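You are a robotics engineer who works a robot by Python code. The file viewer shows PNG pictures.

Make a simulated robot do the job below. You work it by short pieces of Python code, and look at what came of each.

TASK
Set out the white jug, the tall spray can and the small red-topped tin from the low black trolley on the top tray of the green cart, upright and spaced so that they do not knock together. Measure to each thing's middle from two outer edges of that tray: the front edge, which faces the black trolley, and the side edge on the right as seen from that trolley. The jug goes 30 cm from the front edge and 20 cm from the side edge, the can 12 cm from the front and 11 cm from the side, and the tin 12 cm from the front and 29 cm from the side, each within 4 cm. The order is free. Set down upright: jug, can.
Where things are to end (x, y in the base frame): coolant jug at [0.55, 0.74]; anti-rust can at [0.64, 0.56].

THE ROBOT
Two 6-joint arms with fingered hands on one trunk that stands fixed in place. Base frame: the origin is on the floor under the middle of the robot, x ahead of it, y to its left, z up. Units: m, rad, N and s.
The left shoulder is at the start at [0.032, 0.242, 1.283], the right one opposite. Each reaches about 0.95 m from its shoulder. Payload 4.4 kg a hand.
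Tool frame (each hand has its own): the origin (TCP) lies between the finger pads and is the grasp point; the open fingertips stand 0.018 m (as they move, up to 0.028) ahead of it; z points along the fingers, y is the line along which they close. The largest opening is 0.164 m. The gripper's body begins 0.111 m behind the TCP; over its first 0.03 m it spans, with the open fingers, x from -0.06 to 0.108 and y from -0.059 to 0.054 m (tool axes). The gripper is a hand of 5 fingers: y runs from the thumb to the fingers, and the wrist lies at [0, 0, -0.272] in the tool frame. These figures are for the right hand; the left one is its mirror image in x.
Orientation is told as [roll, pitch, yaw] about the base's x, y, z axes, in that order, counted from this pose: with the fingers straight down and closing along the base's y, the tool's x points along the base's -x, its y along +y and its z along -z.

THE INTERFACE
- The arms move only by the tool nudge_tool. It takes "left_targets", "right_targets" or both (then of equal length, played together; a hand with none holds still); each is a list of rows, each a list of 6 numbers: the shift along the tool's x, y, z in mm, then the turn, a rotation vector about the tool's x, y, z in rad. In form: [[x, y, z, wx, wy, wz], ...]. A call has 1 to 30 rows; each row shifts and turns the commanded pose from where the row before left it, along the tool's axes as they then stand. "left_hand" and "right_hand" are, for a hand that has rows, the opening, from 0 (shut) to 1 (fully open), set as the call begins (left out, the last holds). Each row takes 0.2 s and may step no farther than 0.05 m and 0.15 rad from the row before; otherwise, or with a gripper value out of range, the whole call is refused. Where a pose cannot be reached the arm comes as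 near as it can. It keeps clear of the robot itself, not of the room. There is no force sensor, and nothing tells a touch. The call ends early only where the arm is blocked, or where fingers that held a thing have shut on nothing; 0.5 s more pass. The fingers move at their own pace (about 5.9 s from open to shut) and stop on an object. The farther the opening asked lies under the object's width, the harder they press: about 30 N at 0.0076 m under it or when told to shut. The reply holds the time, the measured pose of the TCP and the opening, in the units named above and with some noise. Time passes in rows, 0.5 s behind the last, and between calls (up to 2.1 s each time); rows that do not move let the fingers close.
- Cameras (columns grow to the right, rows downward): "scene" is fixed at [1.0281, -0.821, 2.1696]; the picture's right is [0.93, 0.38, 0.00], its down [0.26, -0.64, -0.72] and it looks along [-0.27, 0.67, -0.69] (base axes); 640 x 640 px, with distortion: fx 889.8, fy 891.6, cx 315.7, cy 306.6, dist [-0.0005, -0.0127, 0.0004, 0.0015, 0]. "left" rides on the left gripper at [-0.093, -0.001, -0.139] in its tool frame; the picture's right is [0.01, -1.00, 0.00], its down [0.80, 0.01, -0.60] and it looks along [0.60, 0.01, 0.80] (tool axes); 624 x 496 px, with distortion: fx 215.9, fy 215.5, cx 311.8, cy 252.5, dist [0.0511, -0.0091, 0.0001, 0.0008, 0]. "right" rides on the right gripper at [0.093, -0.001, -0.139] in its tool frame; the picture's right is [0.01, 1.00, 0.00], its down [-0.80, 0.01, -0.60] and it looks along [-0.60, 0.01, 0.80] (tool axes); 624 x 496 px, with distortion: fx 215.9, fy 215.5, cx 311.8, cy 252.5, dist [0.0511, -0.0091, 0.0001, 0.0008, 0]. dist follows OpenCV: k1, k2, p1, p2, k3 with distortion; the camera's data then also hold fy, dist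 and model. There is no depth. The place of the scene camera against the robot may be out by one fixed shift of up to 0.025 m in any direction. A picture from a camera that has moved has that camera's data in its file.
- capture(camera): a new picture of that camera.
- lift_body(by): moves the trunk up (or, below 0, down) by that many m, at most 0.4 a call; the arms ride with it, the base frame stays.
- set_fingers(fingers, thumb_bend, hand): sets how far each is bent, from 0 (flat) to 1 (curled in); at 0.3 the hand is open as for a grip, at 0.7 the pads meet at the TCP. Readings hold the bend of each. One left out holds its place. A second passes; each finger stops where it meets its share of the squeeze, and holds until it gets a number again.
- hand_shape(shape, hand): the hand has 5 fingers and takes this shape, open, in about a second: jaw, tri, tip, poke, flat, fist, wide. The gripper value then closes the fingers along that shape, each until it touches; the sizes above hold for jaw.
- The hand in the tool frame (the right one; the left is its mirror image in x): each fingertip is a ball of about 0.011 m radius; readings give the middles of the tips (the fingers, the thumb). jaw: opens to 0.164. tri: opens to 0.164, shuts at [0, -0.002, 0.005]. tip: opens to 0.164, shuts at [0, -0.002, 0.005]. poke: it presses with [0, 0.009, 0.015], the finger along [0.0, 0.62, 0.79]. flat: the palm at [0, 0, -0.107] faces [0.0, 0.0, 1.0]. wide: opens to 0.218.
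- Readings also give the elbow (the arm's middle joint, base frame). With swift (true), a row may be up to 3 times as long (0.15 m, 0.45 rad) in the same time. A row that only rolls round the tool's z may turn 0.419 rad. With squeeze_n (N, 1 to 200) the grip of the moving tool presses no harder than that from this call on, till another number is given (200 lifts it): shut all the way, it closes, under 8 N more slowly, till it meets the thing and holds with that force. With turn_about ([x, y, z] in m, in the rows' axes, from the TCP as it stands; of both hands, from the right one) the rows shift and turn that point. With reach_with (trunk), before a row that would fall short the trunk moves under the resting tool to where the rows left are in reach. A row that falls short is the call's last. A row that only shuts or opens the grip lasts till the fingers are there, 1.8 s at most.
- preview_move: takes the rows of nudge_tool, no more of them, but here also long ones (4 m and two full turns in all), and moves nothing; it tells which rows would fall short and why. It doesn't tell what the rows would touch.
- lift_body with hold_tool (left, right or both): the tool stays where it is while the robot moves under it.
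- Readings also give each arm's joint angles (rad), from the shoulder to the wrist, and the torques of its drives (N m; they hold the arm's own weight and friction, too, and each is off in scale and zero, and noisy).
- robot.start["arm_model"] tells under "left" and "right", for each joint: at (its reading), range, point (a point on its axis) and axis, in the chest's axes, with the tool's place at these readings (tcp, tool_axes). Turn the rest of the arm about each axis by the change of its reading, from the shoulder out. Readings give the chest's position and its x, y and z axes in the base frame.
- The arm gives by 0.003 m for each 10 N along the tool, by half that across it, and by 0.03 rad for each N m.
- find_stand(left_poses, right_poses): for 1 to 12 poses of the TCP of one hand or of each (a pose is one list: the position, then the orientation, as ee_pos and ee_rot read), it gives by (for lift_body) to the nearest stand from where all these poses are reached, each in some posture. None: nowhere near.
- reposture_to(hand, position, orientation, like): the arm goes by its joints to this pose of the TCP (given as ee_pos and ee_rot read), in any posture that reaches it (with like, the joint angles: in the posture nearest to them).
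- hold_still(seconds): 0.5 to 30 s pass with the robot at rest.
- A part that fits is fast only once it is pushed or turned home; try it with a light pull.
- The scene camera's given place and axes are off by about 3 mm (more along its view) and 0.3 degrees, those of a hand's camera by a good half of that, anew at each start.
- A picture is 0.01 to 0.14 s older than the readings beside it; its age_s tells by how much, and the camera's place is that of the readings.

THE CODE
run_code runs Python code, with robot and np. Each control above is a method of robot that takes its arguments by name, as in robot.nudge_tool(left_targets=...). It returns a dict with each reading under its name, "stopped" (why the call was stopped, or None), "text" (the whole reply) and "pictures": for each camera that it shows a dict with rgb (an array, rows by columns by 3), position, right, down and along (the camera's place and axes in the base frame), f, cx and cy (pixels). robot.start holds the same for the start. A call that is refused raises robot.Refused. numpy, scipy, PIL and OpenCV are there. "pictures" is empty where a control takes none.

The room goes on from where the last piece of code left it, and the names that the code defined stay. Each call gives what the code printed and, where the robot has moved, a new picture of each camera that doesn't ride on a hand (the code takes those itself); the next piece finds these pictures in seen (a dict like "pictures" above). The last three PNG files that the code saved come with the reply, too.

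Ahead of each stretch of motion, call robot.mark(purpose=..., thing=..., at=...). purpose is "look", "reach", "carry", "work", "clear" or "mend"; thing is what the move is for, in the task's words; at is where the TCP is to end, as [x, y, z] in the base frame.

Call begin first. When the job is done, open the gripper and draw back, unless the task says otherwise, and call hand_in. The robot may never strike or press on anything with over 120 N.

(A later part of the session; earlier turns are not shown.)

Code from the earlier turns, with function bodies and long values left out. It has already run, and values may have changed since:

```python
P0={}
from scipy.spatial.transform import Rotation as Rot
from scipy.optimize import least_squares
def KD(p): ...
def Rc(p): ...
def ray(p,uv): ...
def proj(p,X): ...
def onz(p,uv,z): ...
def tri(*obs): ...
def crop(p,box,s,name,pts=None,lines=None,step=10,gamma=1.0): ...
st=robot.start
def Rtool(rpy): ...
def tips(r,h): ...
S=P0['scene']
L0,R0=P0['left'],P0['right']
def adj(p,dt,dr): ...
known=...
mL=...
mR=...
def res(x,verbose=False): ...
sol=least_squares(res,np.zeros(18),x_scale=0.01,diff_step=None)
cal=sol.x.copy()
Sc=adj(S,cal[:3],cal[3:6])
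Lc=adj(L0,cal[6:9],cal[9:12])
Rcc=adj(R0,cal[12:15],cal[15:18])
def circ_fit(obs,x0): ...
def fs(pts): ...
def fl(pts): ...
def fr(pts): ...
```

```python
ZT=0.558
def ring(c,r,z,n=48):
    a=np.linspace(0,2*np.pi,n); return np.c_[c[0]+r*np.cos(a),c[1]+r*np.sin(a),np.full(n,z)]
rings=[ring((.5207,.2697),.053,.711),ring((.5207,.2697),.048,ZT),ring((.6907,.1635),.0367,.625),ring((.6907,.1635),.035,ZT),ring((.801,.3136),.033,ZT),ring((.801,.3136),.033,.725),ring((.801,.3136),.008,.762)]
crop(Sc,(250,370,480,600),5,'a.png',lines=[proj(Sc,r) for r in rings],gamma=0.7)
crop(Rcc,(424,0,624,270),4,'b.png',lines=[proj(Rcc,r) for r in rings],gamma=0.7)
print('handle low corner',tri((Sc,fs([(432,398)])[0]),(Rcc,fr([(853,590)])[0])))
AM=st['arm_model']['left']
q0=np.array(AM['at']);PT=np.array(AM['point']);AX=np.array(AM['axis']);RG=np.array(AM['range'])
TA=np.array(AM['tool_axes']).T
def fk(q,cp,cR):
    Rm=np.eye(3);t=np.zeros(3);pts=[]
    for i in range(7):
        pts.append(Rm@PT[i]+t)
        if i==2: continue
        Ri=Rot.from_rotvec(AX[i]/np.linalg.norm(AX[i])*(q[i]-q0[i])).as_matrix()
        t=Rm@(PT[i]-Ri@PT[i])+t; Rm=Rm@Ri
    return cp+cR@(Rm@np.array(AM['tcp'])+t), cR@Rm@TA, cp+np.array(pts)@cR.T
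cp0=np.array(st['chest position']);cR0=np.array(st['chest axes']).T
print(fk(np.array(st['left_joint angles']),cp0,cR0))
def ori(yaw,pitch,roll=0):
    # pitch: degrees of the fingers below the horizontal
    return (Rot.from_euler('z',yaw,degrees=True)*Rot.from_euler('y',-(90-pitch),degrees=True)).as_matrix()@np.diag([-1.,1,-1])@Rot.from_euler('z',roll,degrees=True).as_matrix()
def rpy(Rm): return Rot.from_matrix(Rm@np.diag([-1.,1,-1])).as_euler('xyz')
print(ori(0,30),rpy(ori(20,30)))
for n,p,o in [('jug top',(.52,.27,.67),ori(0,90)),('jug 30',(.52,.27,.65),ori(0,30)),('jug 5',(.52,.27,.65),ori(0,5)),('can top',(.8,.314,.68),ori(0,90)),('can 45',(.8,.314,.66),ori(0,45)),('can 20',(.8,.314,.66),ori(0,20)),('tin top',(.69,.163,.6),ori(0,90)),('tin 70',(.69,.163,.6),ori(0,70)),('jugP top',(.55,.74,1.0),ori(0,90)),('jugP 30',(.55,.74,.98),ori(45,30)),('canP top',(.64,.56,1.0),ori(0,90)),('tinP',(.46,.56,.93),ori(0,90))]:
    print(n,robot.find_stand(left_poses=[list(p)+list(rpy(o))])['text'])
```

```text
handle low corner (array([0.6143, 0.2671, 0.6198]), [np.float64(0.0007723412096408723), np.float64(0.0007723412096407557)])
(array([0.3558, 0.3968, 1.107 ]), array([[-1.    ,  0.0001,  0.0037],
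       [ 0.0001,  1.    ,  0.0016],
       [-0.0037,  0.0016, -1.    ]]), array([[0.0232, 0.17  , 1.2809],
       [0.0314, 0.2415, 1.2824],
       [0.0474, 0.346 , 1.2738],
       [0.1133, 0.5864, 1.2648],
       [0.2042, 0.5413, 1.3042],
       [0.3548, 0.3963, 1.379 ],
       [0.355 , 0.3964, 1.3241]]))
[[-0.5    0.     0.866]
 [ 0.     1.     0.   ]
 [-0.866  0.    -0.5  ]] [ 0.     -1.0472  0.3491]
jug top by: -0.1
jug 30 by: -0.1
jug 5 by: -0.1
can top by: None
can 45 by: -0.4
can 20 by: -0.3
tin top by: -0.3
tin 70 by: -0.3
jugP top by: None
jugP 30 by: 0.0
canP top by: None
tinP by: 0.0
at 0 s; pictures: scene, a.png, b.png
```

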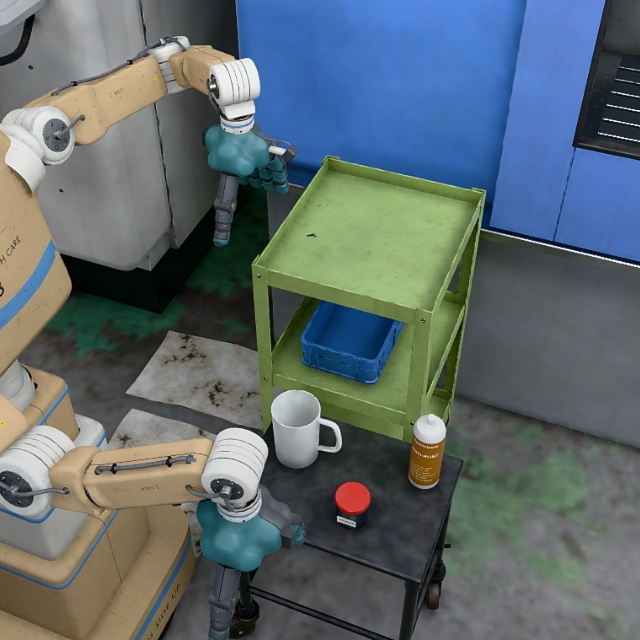

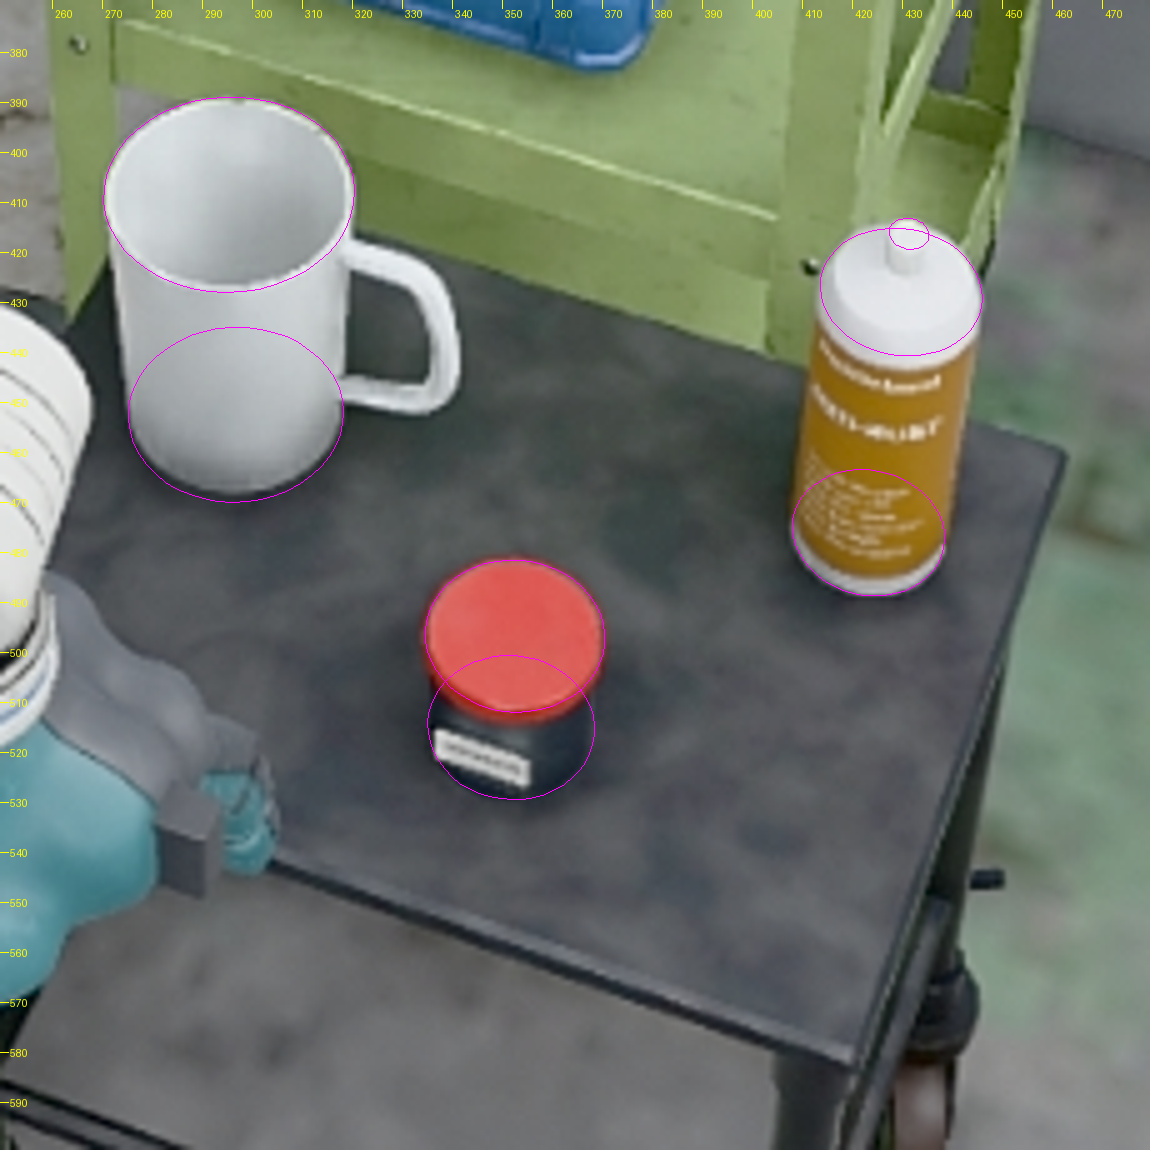

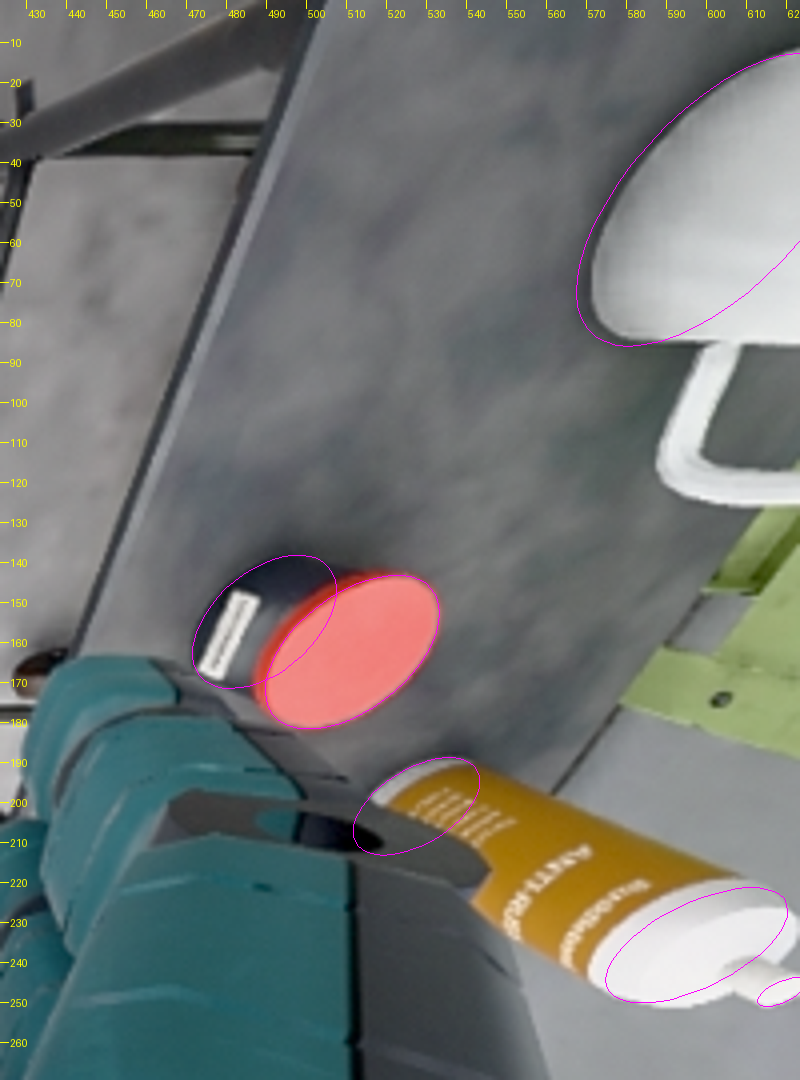

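```python
IDX=[0,1,3,4,5,6]
OFF=np.array(st['left_ee_pos'])-fk(np.array(st['left_joint angles']),cp0,cR0)[0]
def ik(p,Rm,qi,dz=0,cp=None,cR=None):
    cp=cp0+[0,0,dz] if cp is None else cp; cR=cR0 if cR is None else cR
    def f(x):
        q=np.zeros(7);q[IDX]=x
        a,b,_=fk(q,cp,cR); return np.r_[a-p,0.3*Rot.from_matrix(b@Rm.T).as_rotvec()]
    lo,hi=RG[IDX,0],RG[IDX,1]
    s=least_squares(f,np.clip(np.array(qi)[IDX],lo+1e-4,hi-1e-4),bounds=(lo,hi),xtol=1e-6,ftol=1e-8,max_nfev=60)
    q=np.zeros(7);q[IDX]=s.x
    return q,np.linalg.norm(s.fun),fk(q,cp,cR)[2]
rng=np.random.default_rng(0)
def allik(p,Rm,dz,n=12):
    out=[]
    for i in range(n):
        q,e,pts=ik(np.array(p),Rm,rng.uniform(RG[:,0],RG[:,1]),dz)
        if e<1e-3 and not any(np.abs(q-o[0]).max()<0.05 for o in out): out.append((q,pts))
    return out
import time
t=time.time()
for n,p,o,dz in [('jug top',(.52,.27,.67),ori(0,90),0),('jug 30',(.52,.27,.65),ori(0,30),-.15),('jug 15',(.52,.27,.65),ori(0,15),-.15),('can 45',(.8,.314,.66),ori(0,45),-.2),('can 20',(.8,.314,.66),ori(15,20),-.2),('tin 60',(.69,.163,.6),ori(0,60),-.2),('jugP 30',(.55,.74,.98),ori(45,30),-.15),('canP 20',(.64,.56,.99),ori(30,20),-.2),('tinP',(.46,.56,.93),ori(30,60),-.2)]:
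    print(n,dz)
    for q,pts in allik(p,o,dz): print('   ',q.round(2),'elbow',pts[3].round(3),'wrist',pts[5].round(3))
print(time.time()-t)
def rows_to(p0,Ra,poses):
    rows=[]
    for p,Rb in poses:
        rows.append(list(np.r_[Ra.T@(np.array(p)-p0)*1000,Rot.from_matrix(Ra.T@Rb).as_rotvec()])); p0=np.array(p);Ra=Rb
    return [[float(v) for v in r] for r in rows]
pL=np.array(st['left_ee_pos']);RL=Rtool(st['left_ee_rot'])
print(robot.preview_move(left_targets=rows_to(pL,RL,[((.42,.28,.95),ori(0,60)),((.42,.27,.72),ori(0,30)),((.52,.27,.65),ori(0,30))])))
```

```text
jug top 0
    [ 0.4   0.16  0.    1.2   0.17 -1.58  1.63] elbow [0.194 0.285 0.97 ] wrist [0.52  0.27  0.942]
jug 30 -0.15
    [-0.26  0.02  0.    1.93  0.13 -0.63  1.46] elbow [-0.043  0.247  0.782] wrist [0.284 0.27  0.786]
jug 15 -0.15
    [-0.31  0.    0.    1.77  0.54 -0.18  1.03] elbow [-0.062  0.24   0.786] wrist [0.257 0.27  0.72 ]
    [-0.31  0.    0.    1.77 -2.6   0.18 -2.11] elbow [-0.062  0.24   0.786] wrist [0.257 0.27  0.72 ]
can 45 -0.2
    [ 0.68  0.31  0.    1.04  0.27 -0.92  1.62] elbow [0.28  0.318 0.839] wrist [0.608 0.314 0.852]
can 20 -0.2
    [ 0.51  0.13  0.    1.08 -0.61 -0.48  2.4 ] elbow [0.228 0.27  0.788] wrist [0.553 0.248 0.753]
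    [ 0.51  0.13  0.    1.08  2.53  0.48 -0.74] elbow [0.228 0.27  0.788] wrist [0.553 0.248 0.753]
tin 60 -0.2
    [ 0.55 -0.01  0.    1.29 -0.06 -1.28  1.74] elbow [0.234 0.217 0.791] wrist [0.554 0.163 0.836]
jugP 30 -0.15
    [ 0.02  1.52  0.    1.73  0.58 -1.05  2.78] elbow [0.056 0.595 1.114] wrist [0.383 0.573 1.116]
    [ 0.02  1.52  0.    1.73 -2.57  1.05 -0.36] elbow [0.056 0.595 1.114] wrist [0.383 0.573 1.116]
    [-0.7   2.33  0.    1.68  0.57 -0.55 -2.54] elbow [0.137 0.514 1.323] wrist [0.383 0.573 1.116]
    [-0.7   2.33  0.    1.68 -2.57  0.55  0.61] elbow [0.137 0.514 1.323] wrist [0.383 0.573 1.116]
canP 20 -0.2
    [ 0.36  1.08  0.    1.95  0.27 -1.29  2.48] elbow [0.146 0.546 0.941] wrist [0.419 0.432 1.083]
tinP -0.2
1.7603116035461426
{'stopped': None, 'text': 'left hand would fall short: row 2, 3 (row 2: joint 3, 4 at its end (1 is at the shoulder); short by 0.208 m and 0.471 rad; another posture of the arm reaches the last pose; with reach_with the robot looks for a place from which the rows are in reach)\nleft fingertips at the last pose, as now bent (base frame): [[0.545, 0.364, 0.685], [0.53, 0.364, 0.66], [0.516, 0.364, 0.636], [0.502, 0.364, 0.611], [0.521, 0.174, 0.649]]', 'left hand would fall short': 'row 2, 3 (row 2: joint 3, 4 at its end (1 is at the shoulder); short by 0.208 m and 0.471 rad; another posture of the arm reaches the last pose; with reach_with the robot looks for a place from which the rows are in reach)', 'left fingertips at the last pose, as now bent (base frame)': [[0.545, 0.364, 0.685], [0.53, 0.364, 0.66], [0.516, 0.364, 0.636], [0.502, 0.364, 0.611], [0.521, 0.174, 0.649]], 'pictures': {}}
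at 0 s; pictures: scene
```

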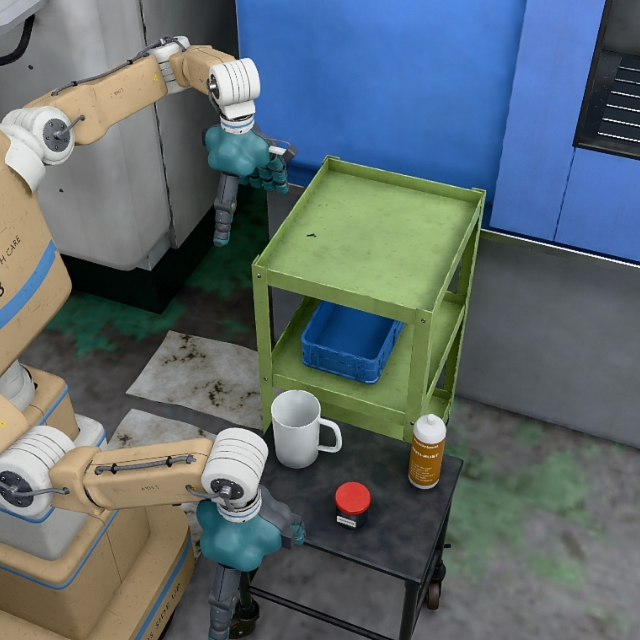

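```python
from scipy.interpolate import CubicSpline, PchipInterpolator, BSpline
def sd_box(P,lo,hi):
    d=np.maximum(np.array(lo)-P,P-np.array(hi)); return np.linalg.norm(np.maximum(d,0),axis=1)+np.minimum(d.max(1),0)
def sd_cyl(P,c,r,z0,z1):
    d=np.c_[np.hypot(P[:,0]-c[0],P[:,1]-c[1])-r,np.maximum(z0-P[:,2],P[:,2]-z1)]
    return np.linalg.norm(np.maximum(d,0),axis=1)+np.minimum(d.max(1),0)
ZF=0.884
def sd_cart(P):
    return np.min([sd_box(P,(.351,.44,0),(.75,.88,ZF)),sd_box(P,(.351,.44,.8),(.36,.88,.92)),sd_box(P,(.741,.44,.8),(.75,.88,.92)),sd_box(P,(.351,.44,.8),(.75,.449,.92)),sd_box(P,(.351,.871,.8),(.75,.88,.92))],axis=0)
OBJ={'jug':[(.5207,.2697),.053,ZT,.711],'can':[(.801,.3136),.033,ZT,.762],'tin':[(.6907,.1635),.037,ZT,.625]}
def hand_pts(w=0.164):
    h=w/2
    P=[(x,y,z) for x in (-.064,0,.064) for y in (-.06,0,.06) for z in (-.173,-.107)]
    P+=[(x,y,z) for x in (-.056,-.02,.02,.056) for y,z in ((h+.023,.02),(h,.025),(h+.025,-.03),(max(h+.01,.07),-.07))]
    P+=[(x,y,z) for x in (-.014,.014) for y,z in ((-h-.029,.02),(-h,.025),(-h-.029,-.03),(-max(h+.01,.07),-.07))]
    P+=[(-.115,y,z) for y in (-.02,.02) for z in (-.16,-.12)]
    return np.array(P)
def clear(p,Rm,pts,objs,w=0.164,held=None):
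    H=p+hand_pts(w)@Rm.T
    s=np.linspace(0,1,7)[:,None]
    A=np.r_[pts[1]+s*(pts[3]-pts[1]),pts[3]+s*(pts[5]-pts[3]),pts[5]+s*.3*(p-pts[5])]
    parts={'hand':(H,0),'arm':(A,.06)}
    if held is not None: parts['held']=(p+held@Rm.T,0)
    o={}
    for k,(P,r) in parts.items():
        o[k+'-cart']=sd_cart(P).min()-r
        o[k+'-trolley']=sd_box(P,(.43,.068,0),(.872,.389,ZT)).min()-r
        for n,a in objs.items(): o[k+'-'+n]=sd_cyl(P,*a).min()-r
    return o
def check(poses,q,objs,dz=0,w=.164,held=None,cp=None,cR=None,verbose=True):
    mins={}
    for i,(p,Rm) in enumerate(poses):
        qn,e,pts=ik(np.array(p),Rm,q,dz,cp,cR)
        c=clear(np.array(p),Rm,pts,objs,w,held)
        for k,v in c.items():
            if k not in mins or v<mins[k][0]: mins[k]=(round(float(v),3),i)
        k=min(c,key=c.get)
        if verbose: print(i,np.round(p,3),qn[IDX].round(2),'dq %.2f'%np.abs(qn-q).max(),'ERR %.3f'%e if e>1e-3 else '',k,'%.3f'%c[k])
        elif e>1e-3: print('ERR',i,e,qn.round(2))
        q=qn
    print({k:v for k,v in mins.items() if v[0]<.1})
    return q
def resample(dense,vmax=.046,wmax=.13,acc=3,dec=4,n=None):
    d=[0]
    for (p0,Ra),(p1,Rb) in zip(dense[:-1],dense[1:]):
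        d.append(d[-1]+max(np.linalg.norm(p1-p0)/vmax,Rot.from_matrix(Ra.T@Rb).magnitude()/wmax,1e-9))
    d=np.array(d)
    for N in range(1,200):
        k=np.arange(N); v=np.minimum(1,np.minimum((k+.7)/(acc+.7),(N-k-.5)/(dec+.5)))
        if v.sum()>=d[-1]: break
    s=np.cumsum(v)/v.sum()*d[-1]
    out=[]
    for x in s:
        i=min(np.searchsorted(d,x),len(d)-1); f=(x-d[i-1])/(d[i]-d[i-1])
        (p0,Ra),(p1,Rb)=dense[i-1],dense[i]
        out.append((p0+f*(p1-p0),Ra@Rot.from_rotvec(f*Rot.from_matrix(Ra.T@Rb).as_rotvec()).as_matrix()))
    return out
def bsp(ctrl,k=2,n=300):
    c=np.array(ctrl,float);k=min(k,len(c)-1)
    t=np.r_[[0]*k,np.linspace(0,1,len(c)-k+1),[1]*k]
    return BSpline(t,c,k)(np.linspace(0,1,n))
def path(ctrl,**kw):
    return resample([(x[:3],ori(*x[3:])) for x in bsp(ctrl)],**kw)
qs=np.array(st['left_joint angles'])
DZ=-.15
pre=np.array([.43,.27,.692-DZ])
qg,e,_=ik(pre,ori(0,25),[-.4,0,0,2,.1,-.5,1.4],0); print(qg,e)
dense=[]
for s in np.linspace(0,1,200):
    a,b,_=fk(qs+s*(qg-qs),cp0,cR0); dense.append((a+OFF*(1-s),b))
ps=resample(dense)
check(ps,qs,OBJ)
for p,Rm in ps[::2]: print(p.round(3),Rm[:,2].round(2),Rm[:,1].round(2))
```

```text
[-0.5504 -0.063   0.      2.1778  0.3253 -0.5395  1.1998] 2.7093786209222705e-09
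0 [0.362 0.393 1.1  ] [ 0.4   1.41  2.16 -1.46  1.94 -0.8 ] dq 0.05  hand-cart 0.154
1 [0.362 0.379 1.094] [ 0.39  1.39  2.16 -1.43  1.9  -0.78] dq 0.03  hand-cart 0.142
2 [0.361 0.356 1.085] [ 0.37  1.36  2.16 -1.39  1.85 -0.74] dq 0.05  hand-cart 0.126
3 [0.358 0.325 1.077] [ 0.34  1.33  2.16 -1.34  1.78 -0.68] dq 0.07  hand-cart 0.107
4 [0.356 0.296 1.072] [ 0.32  1.29  2.16 -1.29  1.72 -0.63] dq 0.07  hand-cart 0.101
5 [0.353 0.268 1.071] [ 0.29  1.25  2.16 -1.25  1.65 -0.58] dq 0.06  hand-cart 0.112
6 [0.351 0.243 1.074] [ 0.27  1.22  2.16 -1.2   1.59 -0.52] dq 0.06  hand-cart 0.134
7 [0.349 0.219 1.078] [ 0.24  1.18  2.16 -1.16  1.53 -0.47] dq 0.06  hand-cart 0.150
8 [0.348 0.198 1.086] [ 0.22  1.15  2.16 -1.11  1.47 -0.42] dq 0.06  hand-cart 0.169
9 [0.347 0.179 1.095] [ 0.2   1.11  2.16 -1.07  1.41 -0.38] dq 0.06  hand-cart 0.190
10 [0.348 0.163 1.105] [ 0.18  1.08  2.16 -1.02  1.35 -0.33] dq 0.06  hand-cart 0.206
11 [0.35  0.15  1.117] [ 0.15  1.04  2.16 -0.98  1.29 -0.28] dq 0.06  hand-cart 0.211
12 [0.353 0.139 1.129] [ 0.13  1.01  2.16 -0.94  1.23 -0.24] dq 0.06  arm-cart 0.207
13 [0.356 0.13  1.142] [ 0.11  0.98  2.16 -0.9   1.18 -0.19] dq 0.06  arm-cart 0.197
14 [0.362 0.124 1.155] [ 0.09  0.95  2.16 -0.86  1.12 -0.15] dq 0.06  arm-cart 0.188
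15 [0.368 0.121 1.167] [ 0.07  0.91  2.16 -0.82  1.07 -0.1 ] dq 0.06  arm-cart 0.179
16 [0.375 0.12  1.179] [ 0.05  0.88  2.16 -0.78  1.01 -0.06] dq 0.05  arm-cart 0.171
17 [0.383 0.121 1.19 ] [ 0.03  0.85  2.16 -0.74  0.96 -0.01] dq 0.05  arm-cart 0.163
18 [0.391 0.124 1.199] [ 0.01  0.82  2.16 -0.7   0.9   0.03] dq 0.05  arm-cart 0.157
19 [0.4   0.129 1.207] [-0.01  0.79  2.16 -0.67  0.85  0.07] dq 0.05  arm-cart 0.149
20 [0.41  0.136 1.214] [-0.03  0.75  2.16 -0.63  0.8   0.12] dq 0.05  arm-cart 0.142
21 [0.42  0.144 1.219] [-0.05  0.72  2.16 -0.59  0.74  0.16] dq 0.05  arm-cart 0.136
22 [0.431 0.154 1.222] [-0.07  0.69  2.16 -0.55  0.69  0.2 ] dq 0.05  arm-cart 0.131
23 [0.441 0.165 1.222] [-0.09  0.66  2.16 -0.51  0.64  0.24] dq 0.05  arm-cart 0.127
24 [0.451 0.177 1.221] [-0.11  0.63  2.16 -0.48  0.59  0.29] dq 0.05  arm-cart 0.123
25 [0.461 0.189 1.217] [-0.13  0.6   2.17 -0.44  0.53  0.33] dq 0.05  arm-cart 0.119
26 [0.47  0.202 1.212] [-0.15  0.57  2.17 -0.4   0.48  0.37] dq 0.05  arm-cart 0.114
27 [0.479 0.215 1.204] [-0.17  0.54  2.17 -0.37  0.43  0.41] dq 0.05  arm-cart 0.111
28 [0.486 0.229 1.194] [-0.19  0.5   2.17 -0.33  0.38  0.45] dq 0.05  arm-cart 0.108
29 [0.493 0.242 1.182] [-0.21  0.47  2.17 -0.29  0.33  0.49] dq 0.05  arm-cart 0.107
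30 [0.499 0.254 1.168] [-0.23  0.44  2.17 -0.25  0.28  0.53] dq 0.05  arm-cart 0.106
31 [0.504 0.266 1.152] [-0.25  0.41  2.17 -0.22  0.22  0.58] dq 0.05  arm-cart 0.106
32 [0.508 0.277 1.135] [-0.27  0.38  2.17 -0.18  0.17  0.62] dq 0.05  arm-cart 0.107
33 [0.51  0.287 1.116] [-0.29  0.35  2.17 -0.14  0.12  0.65] dq 0.05  hand-cart 0.101
34 [0.511 0.296 1.096] [-0.31  0.32  2.17 -0.1   0.07  0.69] dq 0.05  hand-cart 0.095
35 [0.511 0.303 1.075] [-0.33  0.29  2.17 -0.02  0.02  0.69] dq 0.07  hand-cart 0.094
36 [0.509 0.309 1.053] [-0.35  0.25  2.17 -0.07 -0.03  0.82] dq 0.13  hand-cart 0.097
37 [0.506 0.313 1.03 ] [-0.37  0.22  2.17 -0.01 -0.08  0.84] dq 0.06  hand-cart 0.090
38 [0.502 0.316 1.007] [-0.39  0.19  2.17  0.03 -0.13  0.88] dq 0.05  hand-cart 0.087
39 [0.496 0.316 0.984] [-0.41  0.16  2.17  0.07 -0.19  0.92] dq 0.05  hand-cart 0.071
40 [0.489 0.315 0.961] [-0.43  0.13  2.17  0.11 -0.24  0.96] dq 0.05  hand-cart 0.051
41 [0.481 0.312 0.938] [-0.45  0.09  2.18  0.14 -0.29  1.  ] dq 0.05  hand-cart 0.023
42 [0.472 0.306 0.916] [-0.47  0.06  2.18  0.18 -0.34  1.04] dq 0.05  hand-cart 0.014
43 [0.462 0.299 0.895] [-0.49  0.03  2.18  0.22 -0.39  1.08] dq 0.05  hand-cart 0.023
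44 [0.451 0.29  0.874] [-0.51 -0.    2.18  0.26 -0.45  1.12] dq 0.05  hand-cart 0.035
45 [0.442 0.282 0.86 ] [-0.53 -0.03  2.18  0.29 -0.49  1.16] dq 0.04  hand-cart 0.046
46 [0.435 0.276 0.85 ] [-0.54 -0.05  2.18  0.31 -0.52  1.18] dq 0.03  hand-cart 0.055
47 [0.431 0.271 0.844] [-0.55 -0.06  2.18  0.32 -0.53  1.19] dq 0.02  hand-cart 0.061
48 [0.43  0.27  0.842] [-0.55 -0.06  2.18  0.33 -0.54  1.2 ] dq 0.01  hand-cart 0.063
{'hand-cart': (0.014, 42), 'hand-jug': (0.099, 48), 'arm-cart': (0.093, 39)}
[0.362 0.393 1.1  ] [ 0.   -0.02 -1.  ] [-0.01  1.   -0.02]
[0.361 0.356 1.085] [-0.02 -0.16 -0.99] [-0.05  0.99 -0.16]
[0.356 0.296 1.072] [-0.05 -0.39 -0.92] [-0.15  0.91 -0.38]
[0.351 0.243 1.074] [-0.07 -0.59 -0.81] [-0.28  0.79 -0.55]
[0.348 0.198 1.086] [-0.08 -0.75 -0.66] [-0.41  0.63 -0.66]
[0.348 0.163 1.105] [-0.07 -0.87 -0.49] [-0.55  0.44 -0.71]
[0.353 0.139 1.129] [-0.03 -0.95 -0.31] [-0.68  0.25 -0.69]
[0.362 0.124 1.155] [ 0.02 -0.99 -0.12] [-0.79  0.06 -0.61]
[0.375 0.12  1.179] [ 0.09 -0.99  0.05] [-0.88 -0.1  -0.47]
[0.391 0.124 1.199] [ 0.18 -0.96  0.2 ] [-0.93 -0.24 -0.29]
[0.41  0.136 1.214] [ 0.28 -0.9   0.33] [-0.94 -0.33 -0.08]
[0.431 0.154 1.222] [ 0.39 -0.81  0.43] [-0.92 -0.37  0.14]
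[0.451 0.177 1.221] [ 0.5 -0.7  0.5] [-0.86 -0.36  0.36]
[0.47  0.202 1.212] [ 0.61 -0.58  0.53] [-0.77 -0.3   0.56]
[0.486 0.229 1.194] [ 0.72 -0.46  0.52] [-0.66 -0.2   0.73]
[0.499 0.254 1.168] [ 0.81 -0.34  0.48] [-0.53 -0.06  0.85]
[0.508 0.277 1.135] [ 0.88 -0.22  0.41] [-0.4   0.11  0.91]
[0.511 0.296 1.096] [ 0.94 -0.12  0.32] [-0.27  0.29  0.92]
[0.509 0.309 1.053] [ 0.98 -0.04  0.2 ] [-0.16  0.48  0.87]
[0.502 0.316 1.007] [1.   0.02 0.07] [-0.07  0.65  0.76]
[0.489 0.315 0.961] [ 1.    0.06 -0.06] [-0.01  0.8   0.6 ]
[0.472 0.306 0.916] [ 0.98  0.06 -0.2 ] [0.03 0.91 0.41]
[0.451 0.29  0.874] [ 0.95  0.04 -0.32] [0.03 0.98 0.2 ]
[0.435 0.276 0.85 ] [ 0.92  0.01 -0.4 ] [0.01 1.   0.05]
[0.43  0.27  0.842] [ 0.91  0.   -0.42] [ 0.  1. -0.]
at 0 s; pictures: none, as the robot has not moved
```

```python
def held_pts(c,r,z0,z1,p,Rm,extra=[]):
    P=np.r_[ring(c,r,z0,13),ring(c,r,(z0+z1)/2,13),ring(c,r,z1,13)]
    if len(extra): P=np.r_[P,np.array(extra)]
    return (P-np.array(p))@Rm
PJ=22
gj=np.array([.522,.2697,.648])
qg,e,_=ik(gj,ori(0,PJ),[-.4,0,0,2,.1,-.5,1.4],DZ); print(qg,e)
hj=held_pts(*OBJ['jug'],gj,ori(0,PJ),[(.625,.268,.61),(.625,.268,.69)])
zj=gj[2]+ZF-ZT
rest={k:v for k,v in OBJ.items() if k!='jug'}
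ps=path([[*gj,0,PJ],[.522,.27,.76,0,PJ],[.62,.27,.94,0,PJ],[.66,.33,1.08,8,PJ],[.63,.58,1.08,28,PJ],[.55,.74,1.07,42,PJ],[.55,.74,zj,42,PJ]])
q=check(ps,qg,rest,DZ,.105,hj)
O2=dict(rest,jug=[(.55,.74),.053,ZF,ZF+.153])
print('to can')
gc=np.array([.801,.3136,.648])
ps=path([[.55,.74,zj,42,PJ],[.48,.675,zj+.05,42,PJ],[.49,.6,1.07,35,PJ],[.6,.33,1.06,15,PJ],[.62,.26,.95,12,PJ],[.66,.27,.72,12,PJ],[*gc,12,PJ]])
q=check(ps,q,O2,DZ,.14)
print('can')
hc=held_pts(*OBJ['can'],gc,ori(12,PJ))
O3={k:v for k,v in O2.items() if k!='can'}
ps=path([[*gc,12,PJ],[.8,.31,.76,12,PJ],[.74,.31,.95,12,PJ],[.7,.36,1.08,16,PJ],[.64,.56,1.08,30,PJ],[.64,.56,zj,30,PJ]])
q=check(ps,q,O3,DZ,.066,hc)
```

```text
[-0.2914  0.0051  0.      1.85    0.2277 -0.3813  1.3442] 3.931171155988906e-10
0 [0.522 0.27  0.656] [-0.29  0.    1.88  0.22 -0.41  1.36] dq 0.03  held-trolley 0.008
1 [0.523 0.27  0.677] [-0.29  0.01  1.94  0.19 -0.47  1.39] dq 0.06  held-trolley 0.029
2 [0.526 0.27  0.709] [-0.28  0.01  2.03  0.15 -0.56  1.43] dq 0.10  held-trolley 0.061
3 [0.534 0.27  0.752] [-0.24  0.03  2.13  0.11 -0.7   1.5 ] dq 0.14  hand-cart 0.093
4 [0.546 0.27  0.795] [-0.17  0.07  2.21  0.08 -0.85  1.57] dq 0.14  hand-cart 0.093
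5 [0.564 0.27  0.836] [-0.07  0.13  2.25  0.07 -0.98  1.65] dq 0.14  hand-cart 0.093
6 [0.584 0.271 0.875] [ 0.05  0.2   2.26  0.07 -1.11  1.72] dq 0.13  hand-cart 0.092
7 [0.603 0.274 0.914] [ 0.17  0.27  2.26  0.09 -1.23  1.8 ] dq 0.12  hand-cart 0.089
8 [0.621 0.282 0.954] [ 0.29  0.36  2.25  0.12 -1.33  1.88] dq 0.12  hand-cart 0.082
9 [0.635 0.294 0.994] [ 0.4   0.45  2.23  0.17 -1.42  1.96] dq 0.11  arm-cart 0.071
10 [0.646 0.313 1.032] [ 0.5   0.55  2.2   0.22 -1.49  2.03] dq 0.10  arm-cart 0.051
11 [0.651 0.347 1.059] [ 0.55  0.68  2.16  0.28 -1.52  2.12] dq 0.13  arm-cart 0.042
12 [0.651 0.389 1.074] [ 0.55  0.82  2.13  0.34 -1.5   2.21] dq 0.14  arm-cart 0.061
13 [0.647 0.433 1.079] [ 0.52  0.95  2.1   0.39 -1.45  2.29] dq 0.13  held-cart 0.069
14 [0.642 0.477 1.08 ] [ 0.47  1.07  2.06  0.44 -1.38  2.37] dq 0.12  held-cart 0.070
15 [0.635 0.52  1.08 ] [ 0.42  1.19  2.02  0.47 -1.31  2.45] dq 0.12  held-cart 0.072
16 [0.625 0.564 1.079] [ 0.35  1.31  1.97  0.51 -1.24  2.53] dq 0.12  held-cart 0.092
17 [0.612 0.606 1.078] [ 0.27  1.43  1.93  0.54 -1.16  2.63] dq 0.12  held-cart 0.102
18 [0.596 0.647 1.076] [ 0.16  1.56  1.89  0.57 -1.07  2.75] dq 0.14  held-cart 0.102
19 [0.577 0.686 1.07 ] [-0.01  1.74  1.85  0.58 -0.94  2.94] dq 0.19  held-cart 0.096
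20 [0.56  0.72  1.048] [-0.09  1.74  1.8   0.53 -0.91  3.  ] dq 0.07 ERR 0.004 held-cart 0.074
21 [0.553 0.735 1.018] [-0.11  1.66  1.78  0.46 -0.91  3.  ] dq 0.08 ERR 0.004 held-cart 0.044
22 [0.55  0.739 0.994] [-0.12  1.6   1.78  0.39 -0.91  3.  ] dq 0.07 ERR 0.001 held-cart 0.020
23 [0.55  0.74  0.979] [-0.12  1.55  1.78  0.35 -0.91  2.99] dq 0.05  held-cart 0.005
24 [0.55  0.74  0.974] [-0.11  1.53  1.77  0.34 -0.91  2.98] dq 0.02  held-cart 0.000
{'hand-cart': (0.029, 24), 'hand-trolley': (0.037, 0), 'arm-cart': (0.042, 11), 'held-cart': (0.0, 24), 'held-trolley': (0.008, 0), 'held-tin': (0.086, 0)}
to can
0 [0.544 0.735 0.978] [-0.13  1.55  1.8   0.35 -0.93  3.  ] dq 0.03 ERR 0.003 hand-jug 0.017
1 [0.531 0.722 0.988] [-0.11  1.57  1.84  0.37 -1.    3.  ] dq 0.07 ERR 0.016 hand-jug 0.016
2 [0.512 0.7   1.004] [-0.08  1.59  1.93  0.39 -1.12  3.  ] dq 0.12 ERR 0.033 hand-jug 0.016
3 [0.491 0.667 1.028] [-0.03  1.6   2.05  0.41 -1.29  3.  ] dq 0.17 ERR 0.050 hand-jug 0.028
4 [0.486 0.629 1.051] [ 0.04  1.62  2.16  0.45 -1.39  3.  ] dq 0.11 ERR 0.054 hand-jug 0.044
5 [0.499 0.586 1.062] [ 0.08  1.63  2.24  0.48 -1.4   3.  ] dq 0.08 ERR 0.043 hand-jug 0.060
6 [0.514 0.543 1.065] [ 0.1   1.63  2.3   0.5  -1.38  3.  ] dq 0.06 ERR 0.026 hand-jug 0.078
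7 [0.531 0.501 1.066] [ 0.12  1.62  2.35  0.51 -1.34  3.  ] dq 0.05 ERR 0.006 hand-jug 0.105
8 [0.548 0.458 1.065] [ 0.27  1.31  2.38  0.45 -1.51  2.74] dq 0.31  hand-cart 0.112
9 [0.565 0.416 1.061] [ 0.39  1.    2.38  0.32 -1.65  2.48] dq 0.32  hand-cart 0.086
10 [0.581 0.374 1.053] [ 0.46  0.73  2.37  0.17 -1.71  2.26] dq 0.27  arm-cart 0.071
11 [0.597 0.334 1.039] [ 0.48  0.48  2.34  0.01 -1.7   2.07] dq 0.24  hand-cart 0.062
12 [0.609 0.3   1.011] [ 0.45  0.26  2.31 -0.13 -1.61  1.91] dq 0.22  hand-cart 0.060
13 [0.616 0.279 0.971] [ 0.36  0.1   2.27 -0.23 -1.46  1.82] dq 0.16  hand-cart 0.071
14 [0.624 0.269 0.928] [ 0.28  0.    2.2  -0.28 -1.3   1.77] dq 0.16  hand-cart 0.077
15 [0.632 0.265 0.883] [ 0.21 -0.04  2.12 -0.3  -1.14  1.77] dq 0.16  hand-cart 0.076
16 [0.64  0.265 0.838] [ 0.15 -0.06  2.02 -0.32 -0.99  1.8 ] dq 0.15  hand-cart 0.076
17 [0.652 0.268 0.794] [ 0.13 -0.04  1.9  -0.33 -0.86  1.85] dq 0.13  hand-cart 0.073
18 [0.673 0.274 0.754] [ 0.16 -0.01  1.74 -0.36 -0.74  1.94] dq 0.16  hand-cart 0.066
19 [0.701 0.283 0.719] [ 0.22  0.04  1.56 -0.4  -0.63  2.04] dq 0.18  hand-can 0.052
20 [0.734 0.293 0.69 ] [ 0.31  0.08  1.34 -0.46 -0.52  2.16] dq 0.21  hand-can 0.036
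21 [0.763 0.302 0.67 ] [ 0.4   0.11  1.15 -0.53 -0.43  2.29] dq 0.19  hand-can 0.034
22 [0.784 0.308 0.657] [ 0.48  0.13  0.99 -0.62 -0.36  2.41] dq 0.16  hand-tin 0.028
23 [0.797 0.312 0.65 ] [ 0.54  0.14  0.88 -0.71 -0.32  2.52] dq 0.11  hand-tin 0.028
24 [0.801 0.314 0.648] [ 0.56  0.14  0.83 -0.75 -0.3   2.57] dq 0.05  hand-trolley 0.029
{'hand-cart': (0.033, 0), 'hand-trolley': (0.029, 24), 'hand-can': (0.034, 21), 'hand-tin': (0.028, 22), 'hand-jug': (0.016, 1), 'arm-cart': (0.071, 10), 'arm-can': (0.084, 24), 'arm-tin': (0.072, 24), 'arm-jug': (0.07, 0)}
can
0 [0.801 0.313 0.656] [ 0.55  0.15  0.88 -0.68 -0.33  2.49] dq 0.08  held-trolley 0.008
1 [0.8   0.313 0.676] [ 0.53  0.15  0.97 -0.55 -0.39  2.36] dq 0.14  held-trolley 0.028
2 [0.798 0.312 0.708] [ 0.5   0.16  1.11 -0.42 -0.48  2.22] dq 0.14  held-trolley 0.060
3 [0.793 0.311 0.752] [ 0.49  0.17  1.27 -0.32 -0.61  2.11] dq 0.16  hand-cart 0.070
4 [0.786 0.31  0.795] [ 0.48  0.18  1.41 -0.25 -0.74  2.04] dq 0.14  hand-cart 0.070
5 [0.775 0.31  0.838] [ 0.48  0.2   1.54 -0.2  -0.87  2.  ] dq 0.13  hand-cart 0.071
6 [0.762 0.31  0.88 ] [ 0.49  0.22  1.66 -0.16 -1.    1.97] dq 0.13  hand-cart 0.073
7 [0.749 0.313 0.922] [ 0.52  0.26  1.76 -0.13 -1.12  1.96] dq 0.13  hand-cart 0.069
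8 [0.736 0.32  0.963] [ 0.55  0.31  1.84 -0.08 -1.24  1.97] dq 0.12  hand-cart 0.065
9 [0.723 0.331 1.004] [ 0.6   0.38  1.9  -0.03 -1.36  1.99] dq 0.12  arm-cart 0.059
10 [0.71  0.35  1.041] [ 0.64  0.47  1.95  0.03 -1.46  2.03] dq 0.10  arm-cart 0.037
11 [0.696 0.383 1.066] [ 0.65  0.6   1.98  0.11 -1.52  2.1 ] dq 0.12  arm-cart 0.024
12 [0.682 0.423 1.077] [ 0.63  0.73  1.99  0.19 -1.52  2.18] dq 0.13  arm-cart 0.036
13 [0.669 0.465 1.08 ] [ 0.59  0.87  1.99  0.26 -1.49  2.26] dq 0.13  arm-cart 0.063
14 [0.656 0.506 1.073] [ 0.52  0.98  1.97  0.31 -1.44  2.34] dq 0.12  held-cart 0.067
15 [0.646 0.54  1.048] [ 0.42  1.05  1.96  0.31 -1.35  2.42] dq 0.09  held-cart 0.070
16 [0.642 0.555 1.017] [ 0.35  1.04  1.94  0.26 -1.29  2.45] dq 0.07  held-cart 0.043
17 [0.64  0.559 0.993] [ 0.31  1.01  1.93  0.22 -1.25  2.46] dq 0.04  held-cart 0.019
18 [0.64  0.56  0.979] [ 0.29  0.98  1.92  0.19 -1.23  2.46] dq 0.03  held-cart 0.005
19 [0.64  0.56  0.974] [ 0.28  0.97  1.92  0.18 -1.22  2.46] dq 0.01  held-cart 0.000
{'hand-cart': (0.029, 19), 'hand-trolley': (0.037, 0), 'hand-tin': (0.031, 0), 'hand-jug': (0.091, 19), 'arm-cart': (0.024, 11), 'arm-tin': (0.078, 0), 'held-cart': (0.0, 19), 'held-trolley': (0.008, 0)}
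at 0 s; pictures: none, as the robot has not moved
```

```python
for DZ in (-.13,-.15):
  print('DZ',DZ)
  for yaw in (50,55,60,65):
    a=np.radians(yaw);d=np.array([np.cos(a),np.sin(a),0])
    for p in (np.array([.55,.74,1.05]),np.array([.55,.74,zj]),np.array([.55,.74,zj+.05])-.1*d):
        q,e,pts=ik(p,ori(yaw,PJ),[.2,1.2,0,1.8,.1,-1,2.5],DZ); print(yaw,q.round(2),round(e,4),'%.3f'%clear(p,ori(yaw,PJ),pts,{})['arm-cart'])
  for yaw in (5,10):
    q,e,pts=ik(gc,ori(yaw,PJ),[.5,.1,0,1,-.4,-.4,2.2],DZ); print('can',yaw,q.round(2),round(e,4))
  for pit in (50,60,70):
    q,e,pts=ik(np.array([.69,.1635,.605]),ori(-5,pit),[.5,.1,0,1,0,-1,1.7],DZ); print('tin',pit,q.round(2),round(e,4))
    for yaw in (45,60,75):
      for z in (.93,1.0):
        q,e,pts=ik(np.array([.46,.56,z]),ori(yaw,pit),[.5,1.1,0,2,0,-1.5,2.2],DZ); print('   tinP',pit,yaw,z,q.round(2),round(e,4))
```

```text
DZ -0.13
50 [ 0.07  1.51  0.    1.79  0.4  -1.18  2.89] 0.0 0.155
50 [ 0.05  1.3   0.    1.76  0.21 -1.15  2.86] 0.0 0.087
50 [ 0.01  1.44  0.    2.1   0.28 -1.49  3.  ] 0.0251 0.115
55 [ 0.19  1.38  0.    1.78  0.31 -1.33  2.82] 0.0 0.158
55 [ 0.13  1.21  0.    1.75  0.13 -1.27  2.82] 0.0 0.088
55 [ 0.05  1.4   0.    2.11  0.25 -1.57  3.  ] 0.0066 0.118
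60 [ 0.28  1.27  0.    1.75  0.2  -1.46  2.76] 0.0 0.144
60 [ 0.21  1.12  0.    1.72  0.05 -1.37  2.79] 0.0 0.078
60 [ 0.16  1.24  0.    2.08  0.14 -1.7   2.89] 0.0 0.123
65 [ 0.37  1.17  0.    1.71  0.09 -1.55  2.72] 0.0 0.125
65 [ 0.28  1.05  0.    1.68 -0.04 -1.46  2.76] 0.0 0.068
65 [ 0.28  1.06  0.    2.02 -0.03 -1.81  2.75] 0.0 0.105
can 5 [ 0.57  0.19  0.    0.74 -0.51 -0.13  2.32] 0.0
can 10 [ 0.58  0.15  0.    0.73 -0.91 -0.21  2.73] 0.0
tin 50 [ 0.42 -0.02  0.    1.21 -0.03 -0.9   1.62] 0.0
   tinP 50 45 0.93 [-0.01  1.54  0.    2.18  0.84 -1.46  3.  ] 0.0019
   tinP 50 45 1.0 [ 0.1   1.73  0.    2.15  1.07 -1.45  3.  ] 0.01
   tinP 50 60 0.93 [ 0.22  1.17  0.    2.13  0.59 -1.92  2.96] 0.0
   tinP 50 60 1.0 [ 0.35  1.32  0.    2.13  0.79 -1.98  3.  ] 0.0008
   tinP 50 75 0.93 [ 0.29  1.05  0.    2.03  0.45 -2.01  3.  ] 0.034
   tinP 50 75 1.0 [ 0.39  1.25  0.    1.99  0.69 -2.01  3.  ] 0.0512
tin 60 [ 0.54  0.    0.    1.11  0.01 -1.09  1.64] 0.0
   tinP 60 45 0.93 [ 0.08  1.55  0.    2.05  1.07 -1.49  2.87] 0.0
   tinP 60 45 1.0 [ 0.09  1.82  0.    2.02  1.32 -1.38  2.88] 0.0
   tinP 60 60 0.93 [ 0.27  1.26  0.    2.02  0.86 -1.88  2.97] 0.0
   tinP 60 60 1.0 [ 0.4   1.38  0.    2.    1.01 -1.94  2.98] 0.0
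   tinP 60 75 0.93 [ 0.37  1.13  0.    1.89  0.7  -2.01  3.  ] 0.0311
   tinP 60 75 1.0 [ 0.45  1.3   0.    1.87  0.92 -2.01  3.  ] 0.0441
tin 70 [ 0.69  0.04  0.    0.92  0.06 -1.22  1.66] 0.0
   tinP 70 45 0.93 [ 0.21  1.45  0.    1.9   1.2  -1.65  2.71] 0.0
   tinP 70 45 1.0 [ 0.33  1.55  0.    1.87  1.33 -1.72  2.69] 0.0
   tinP 70 60 0.93 [ 0.33  1.29  0.    1.88  1.05 -1.88  2.91] 0.0
   tinP 70 60 1.0 [ 0.47  1.37  0.    1.84  1.15 -1.97  2.9 ] 0.0
   tinP 70 75 0.93 [ 0.42  1.18  0.    1.77  0.92 -2.01  3.  ] 0.0234
   tinP 70 75 1.0 [ 0.49  1.34  0.    1.75  1.1  -2.01  3.  ] 0.0339
DZ -0.15
50 [ 0.08  1.56  0.    1.79  0.46 -1.18  2.9 ] 0.0 0.155
50 [ 0.05  1.35  0.    1.77  0.26 -1.16  2.87] 0.0 0.087
50 [ 0.04  1.49  0.    2.1   0.33 -1.51  3.  ] 0.028 0.116
55 [ 0.21  1.42  0.    1.77  0.35 -1.34  2.81] 0.0 0.156
55 [ 0.14  1.26  0.    1.76  0.18 -1.29  2.82] 0.0 0.088
55 [ 0.08  1.44  0.    2.11  0.31 -1.59  3.  ] 0.0091 0.119
60 [ 0.31  1.3   0.    1.75  0.24 -1.47  2.75] 0.0 0.140
60 [ 0.22  1.16  0.    1.73  0.09 -1.4   2.78] 0.0 0.075
60 [ 0.18  1.29  0.    2.08  0.2  -1.71  2.9 ] 0.0 0.123
65 [ 0.4   1.2   0.    1.71  0.12 -1.57  2.7 ] 0.0 0.121
65 [ 0.3   1.08  0.    1.69 -0.   -1.49  2.75] 0.0 0.066
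65 [ 0.31  1.1   0.    2.03  0.02 -1.83  2.75] 0.0 0.102
can 5 [ 0.54  0.19  0.    0.85 -0.28 -0.2   2.09] 0.0
can 10 [ 0.55  0.16  0.    0.84 -0.65 -0.27  2.46] 0.0
tin 50 [ 0.41 -0.02  0.    1.28 -0.03 -0.96  1.62] 0.0
   tinP 50 45 0.93 [ 0.02  1.59  0.    2.17  0.91 -1.46  3.  ] 0.0052
   tinP 50 45 1.0 [ 0.12  1.8   0.    2.13  1.13 -1.43  3.  ] 0.0108
   tinP 50 60 0.93 [ 0.26  1.22  0.    2.14  0.65 -1.94  2.98] 0.0
   tinP 50 60 1.0 [ 0.39  1.35  0.    2.12  0.83 -2.    3.  ] 0.0007
   tinP 50 75 0.93 [ 0.31  1.11  0.    2.02  0.51 -2.01  3.  ] 0.0399
   tinP 50 75 1.0 [ 0.42  1.3   0.    1.98  0.75 -2.01  3.  ] 0.0542
tin 60 [ 0.54  0.01  0.    1.17  0.01 -1.15  1.64] 0.0
   tinP 60 45 0.93 [ 0.08  1.62  0.    2.05  1.14 -1.46  2.88] 0.0
   tinP 60 45 1.0 [ 0.07  1.93  0.    2.    1.41 -1.31  2.88] 0.0003
   tinP 60 60 0.93 [ 0.3   1.3   0.    2.02  0.91 -1.89  2.98] 0.0
   tinP 60 60 1.0 [ 0.44  1.4   0.    1.98  1.04 -1.97  2.97] 0.0
   tinP 60 75 0.93 [ 0.39  1.18  0.    1.89  0.77 -2.01  3.  ] 0.0357
   tinP 60 75 1.0 [ 0.47  1.35  0.    1.86  0.97 -2.01  3.  ] 0.0464
tin 70 [ 0.69  0.04  0.    0.99  0.06 -1.28  1.66] 0.0
   tinP 70 45 0.93 [ 0.24  1.48  0.    1.89  1.24 -1.66  2.71] 0.0
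   tinP 70 45 1.0 [ 0.38  1.56  0.    1.85  1.35 -1.76  2.68] 0.0
   tinP 70 60 0.93 [ 0.36  1.32  0.    1.87  1.08 -1.9   2.91] 0.0
   tinP 70 60 1.0 [ 0.51  1.38  0.    1.83  1.17 -2.01  2.9 ] 0.0006
   tinP 70 75 0.93 [ 0.44  1.23  0.    1.76  0.97 -2.01  3.  ] 0.0268
   tinP 70 75 1.0 [ 0.51  1.38  0.    1.75  1.15 -2.01  3.  ] 0.0365
at 0 s; pictures: none, as the robot has not moved
```

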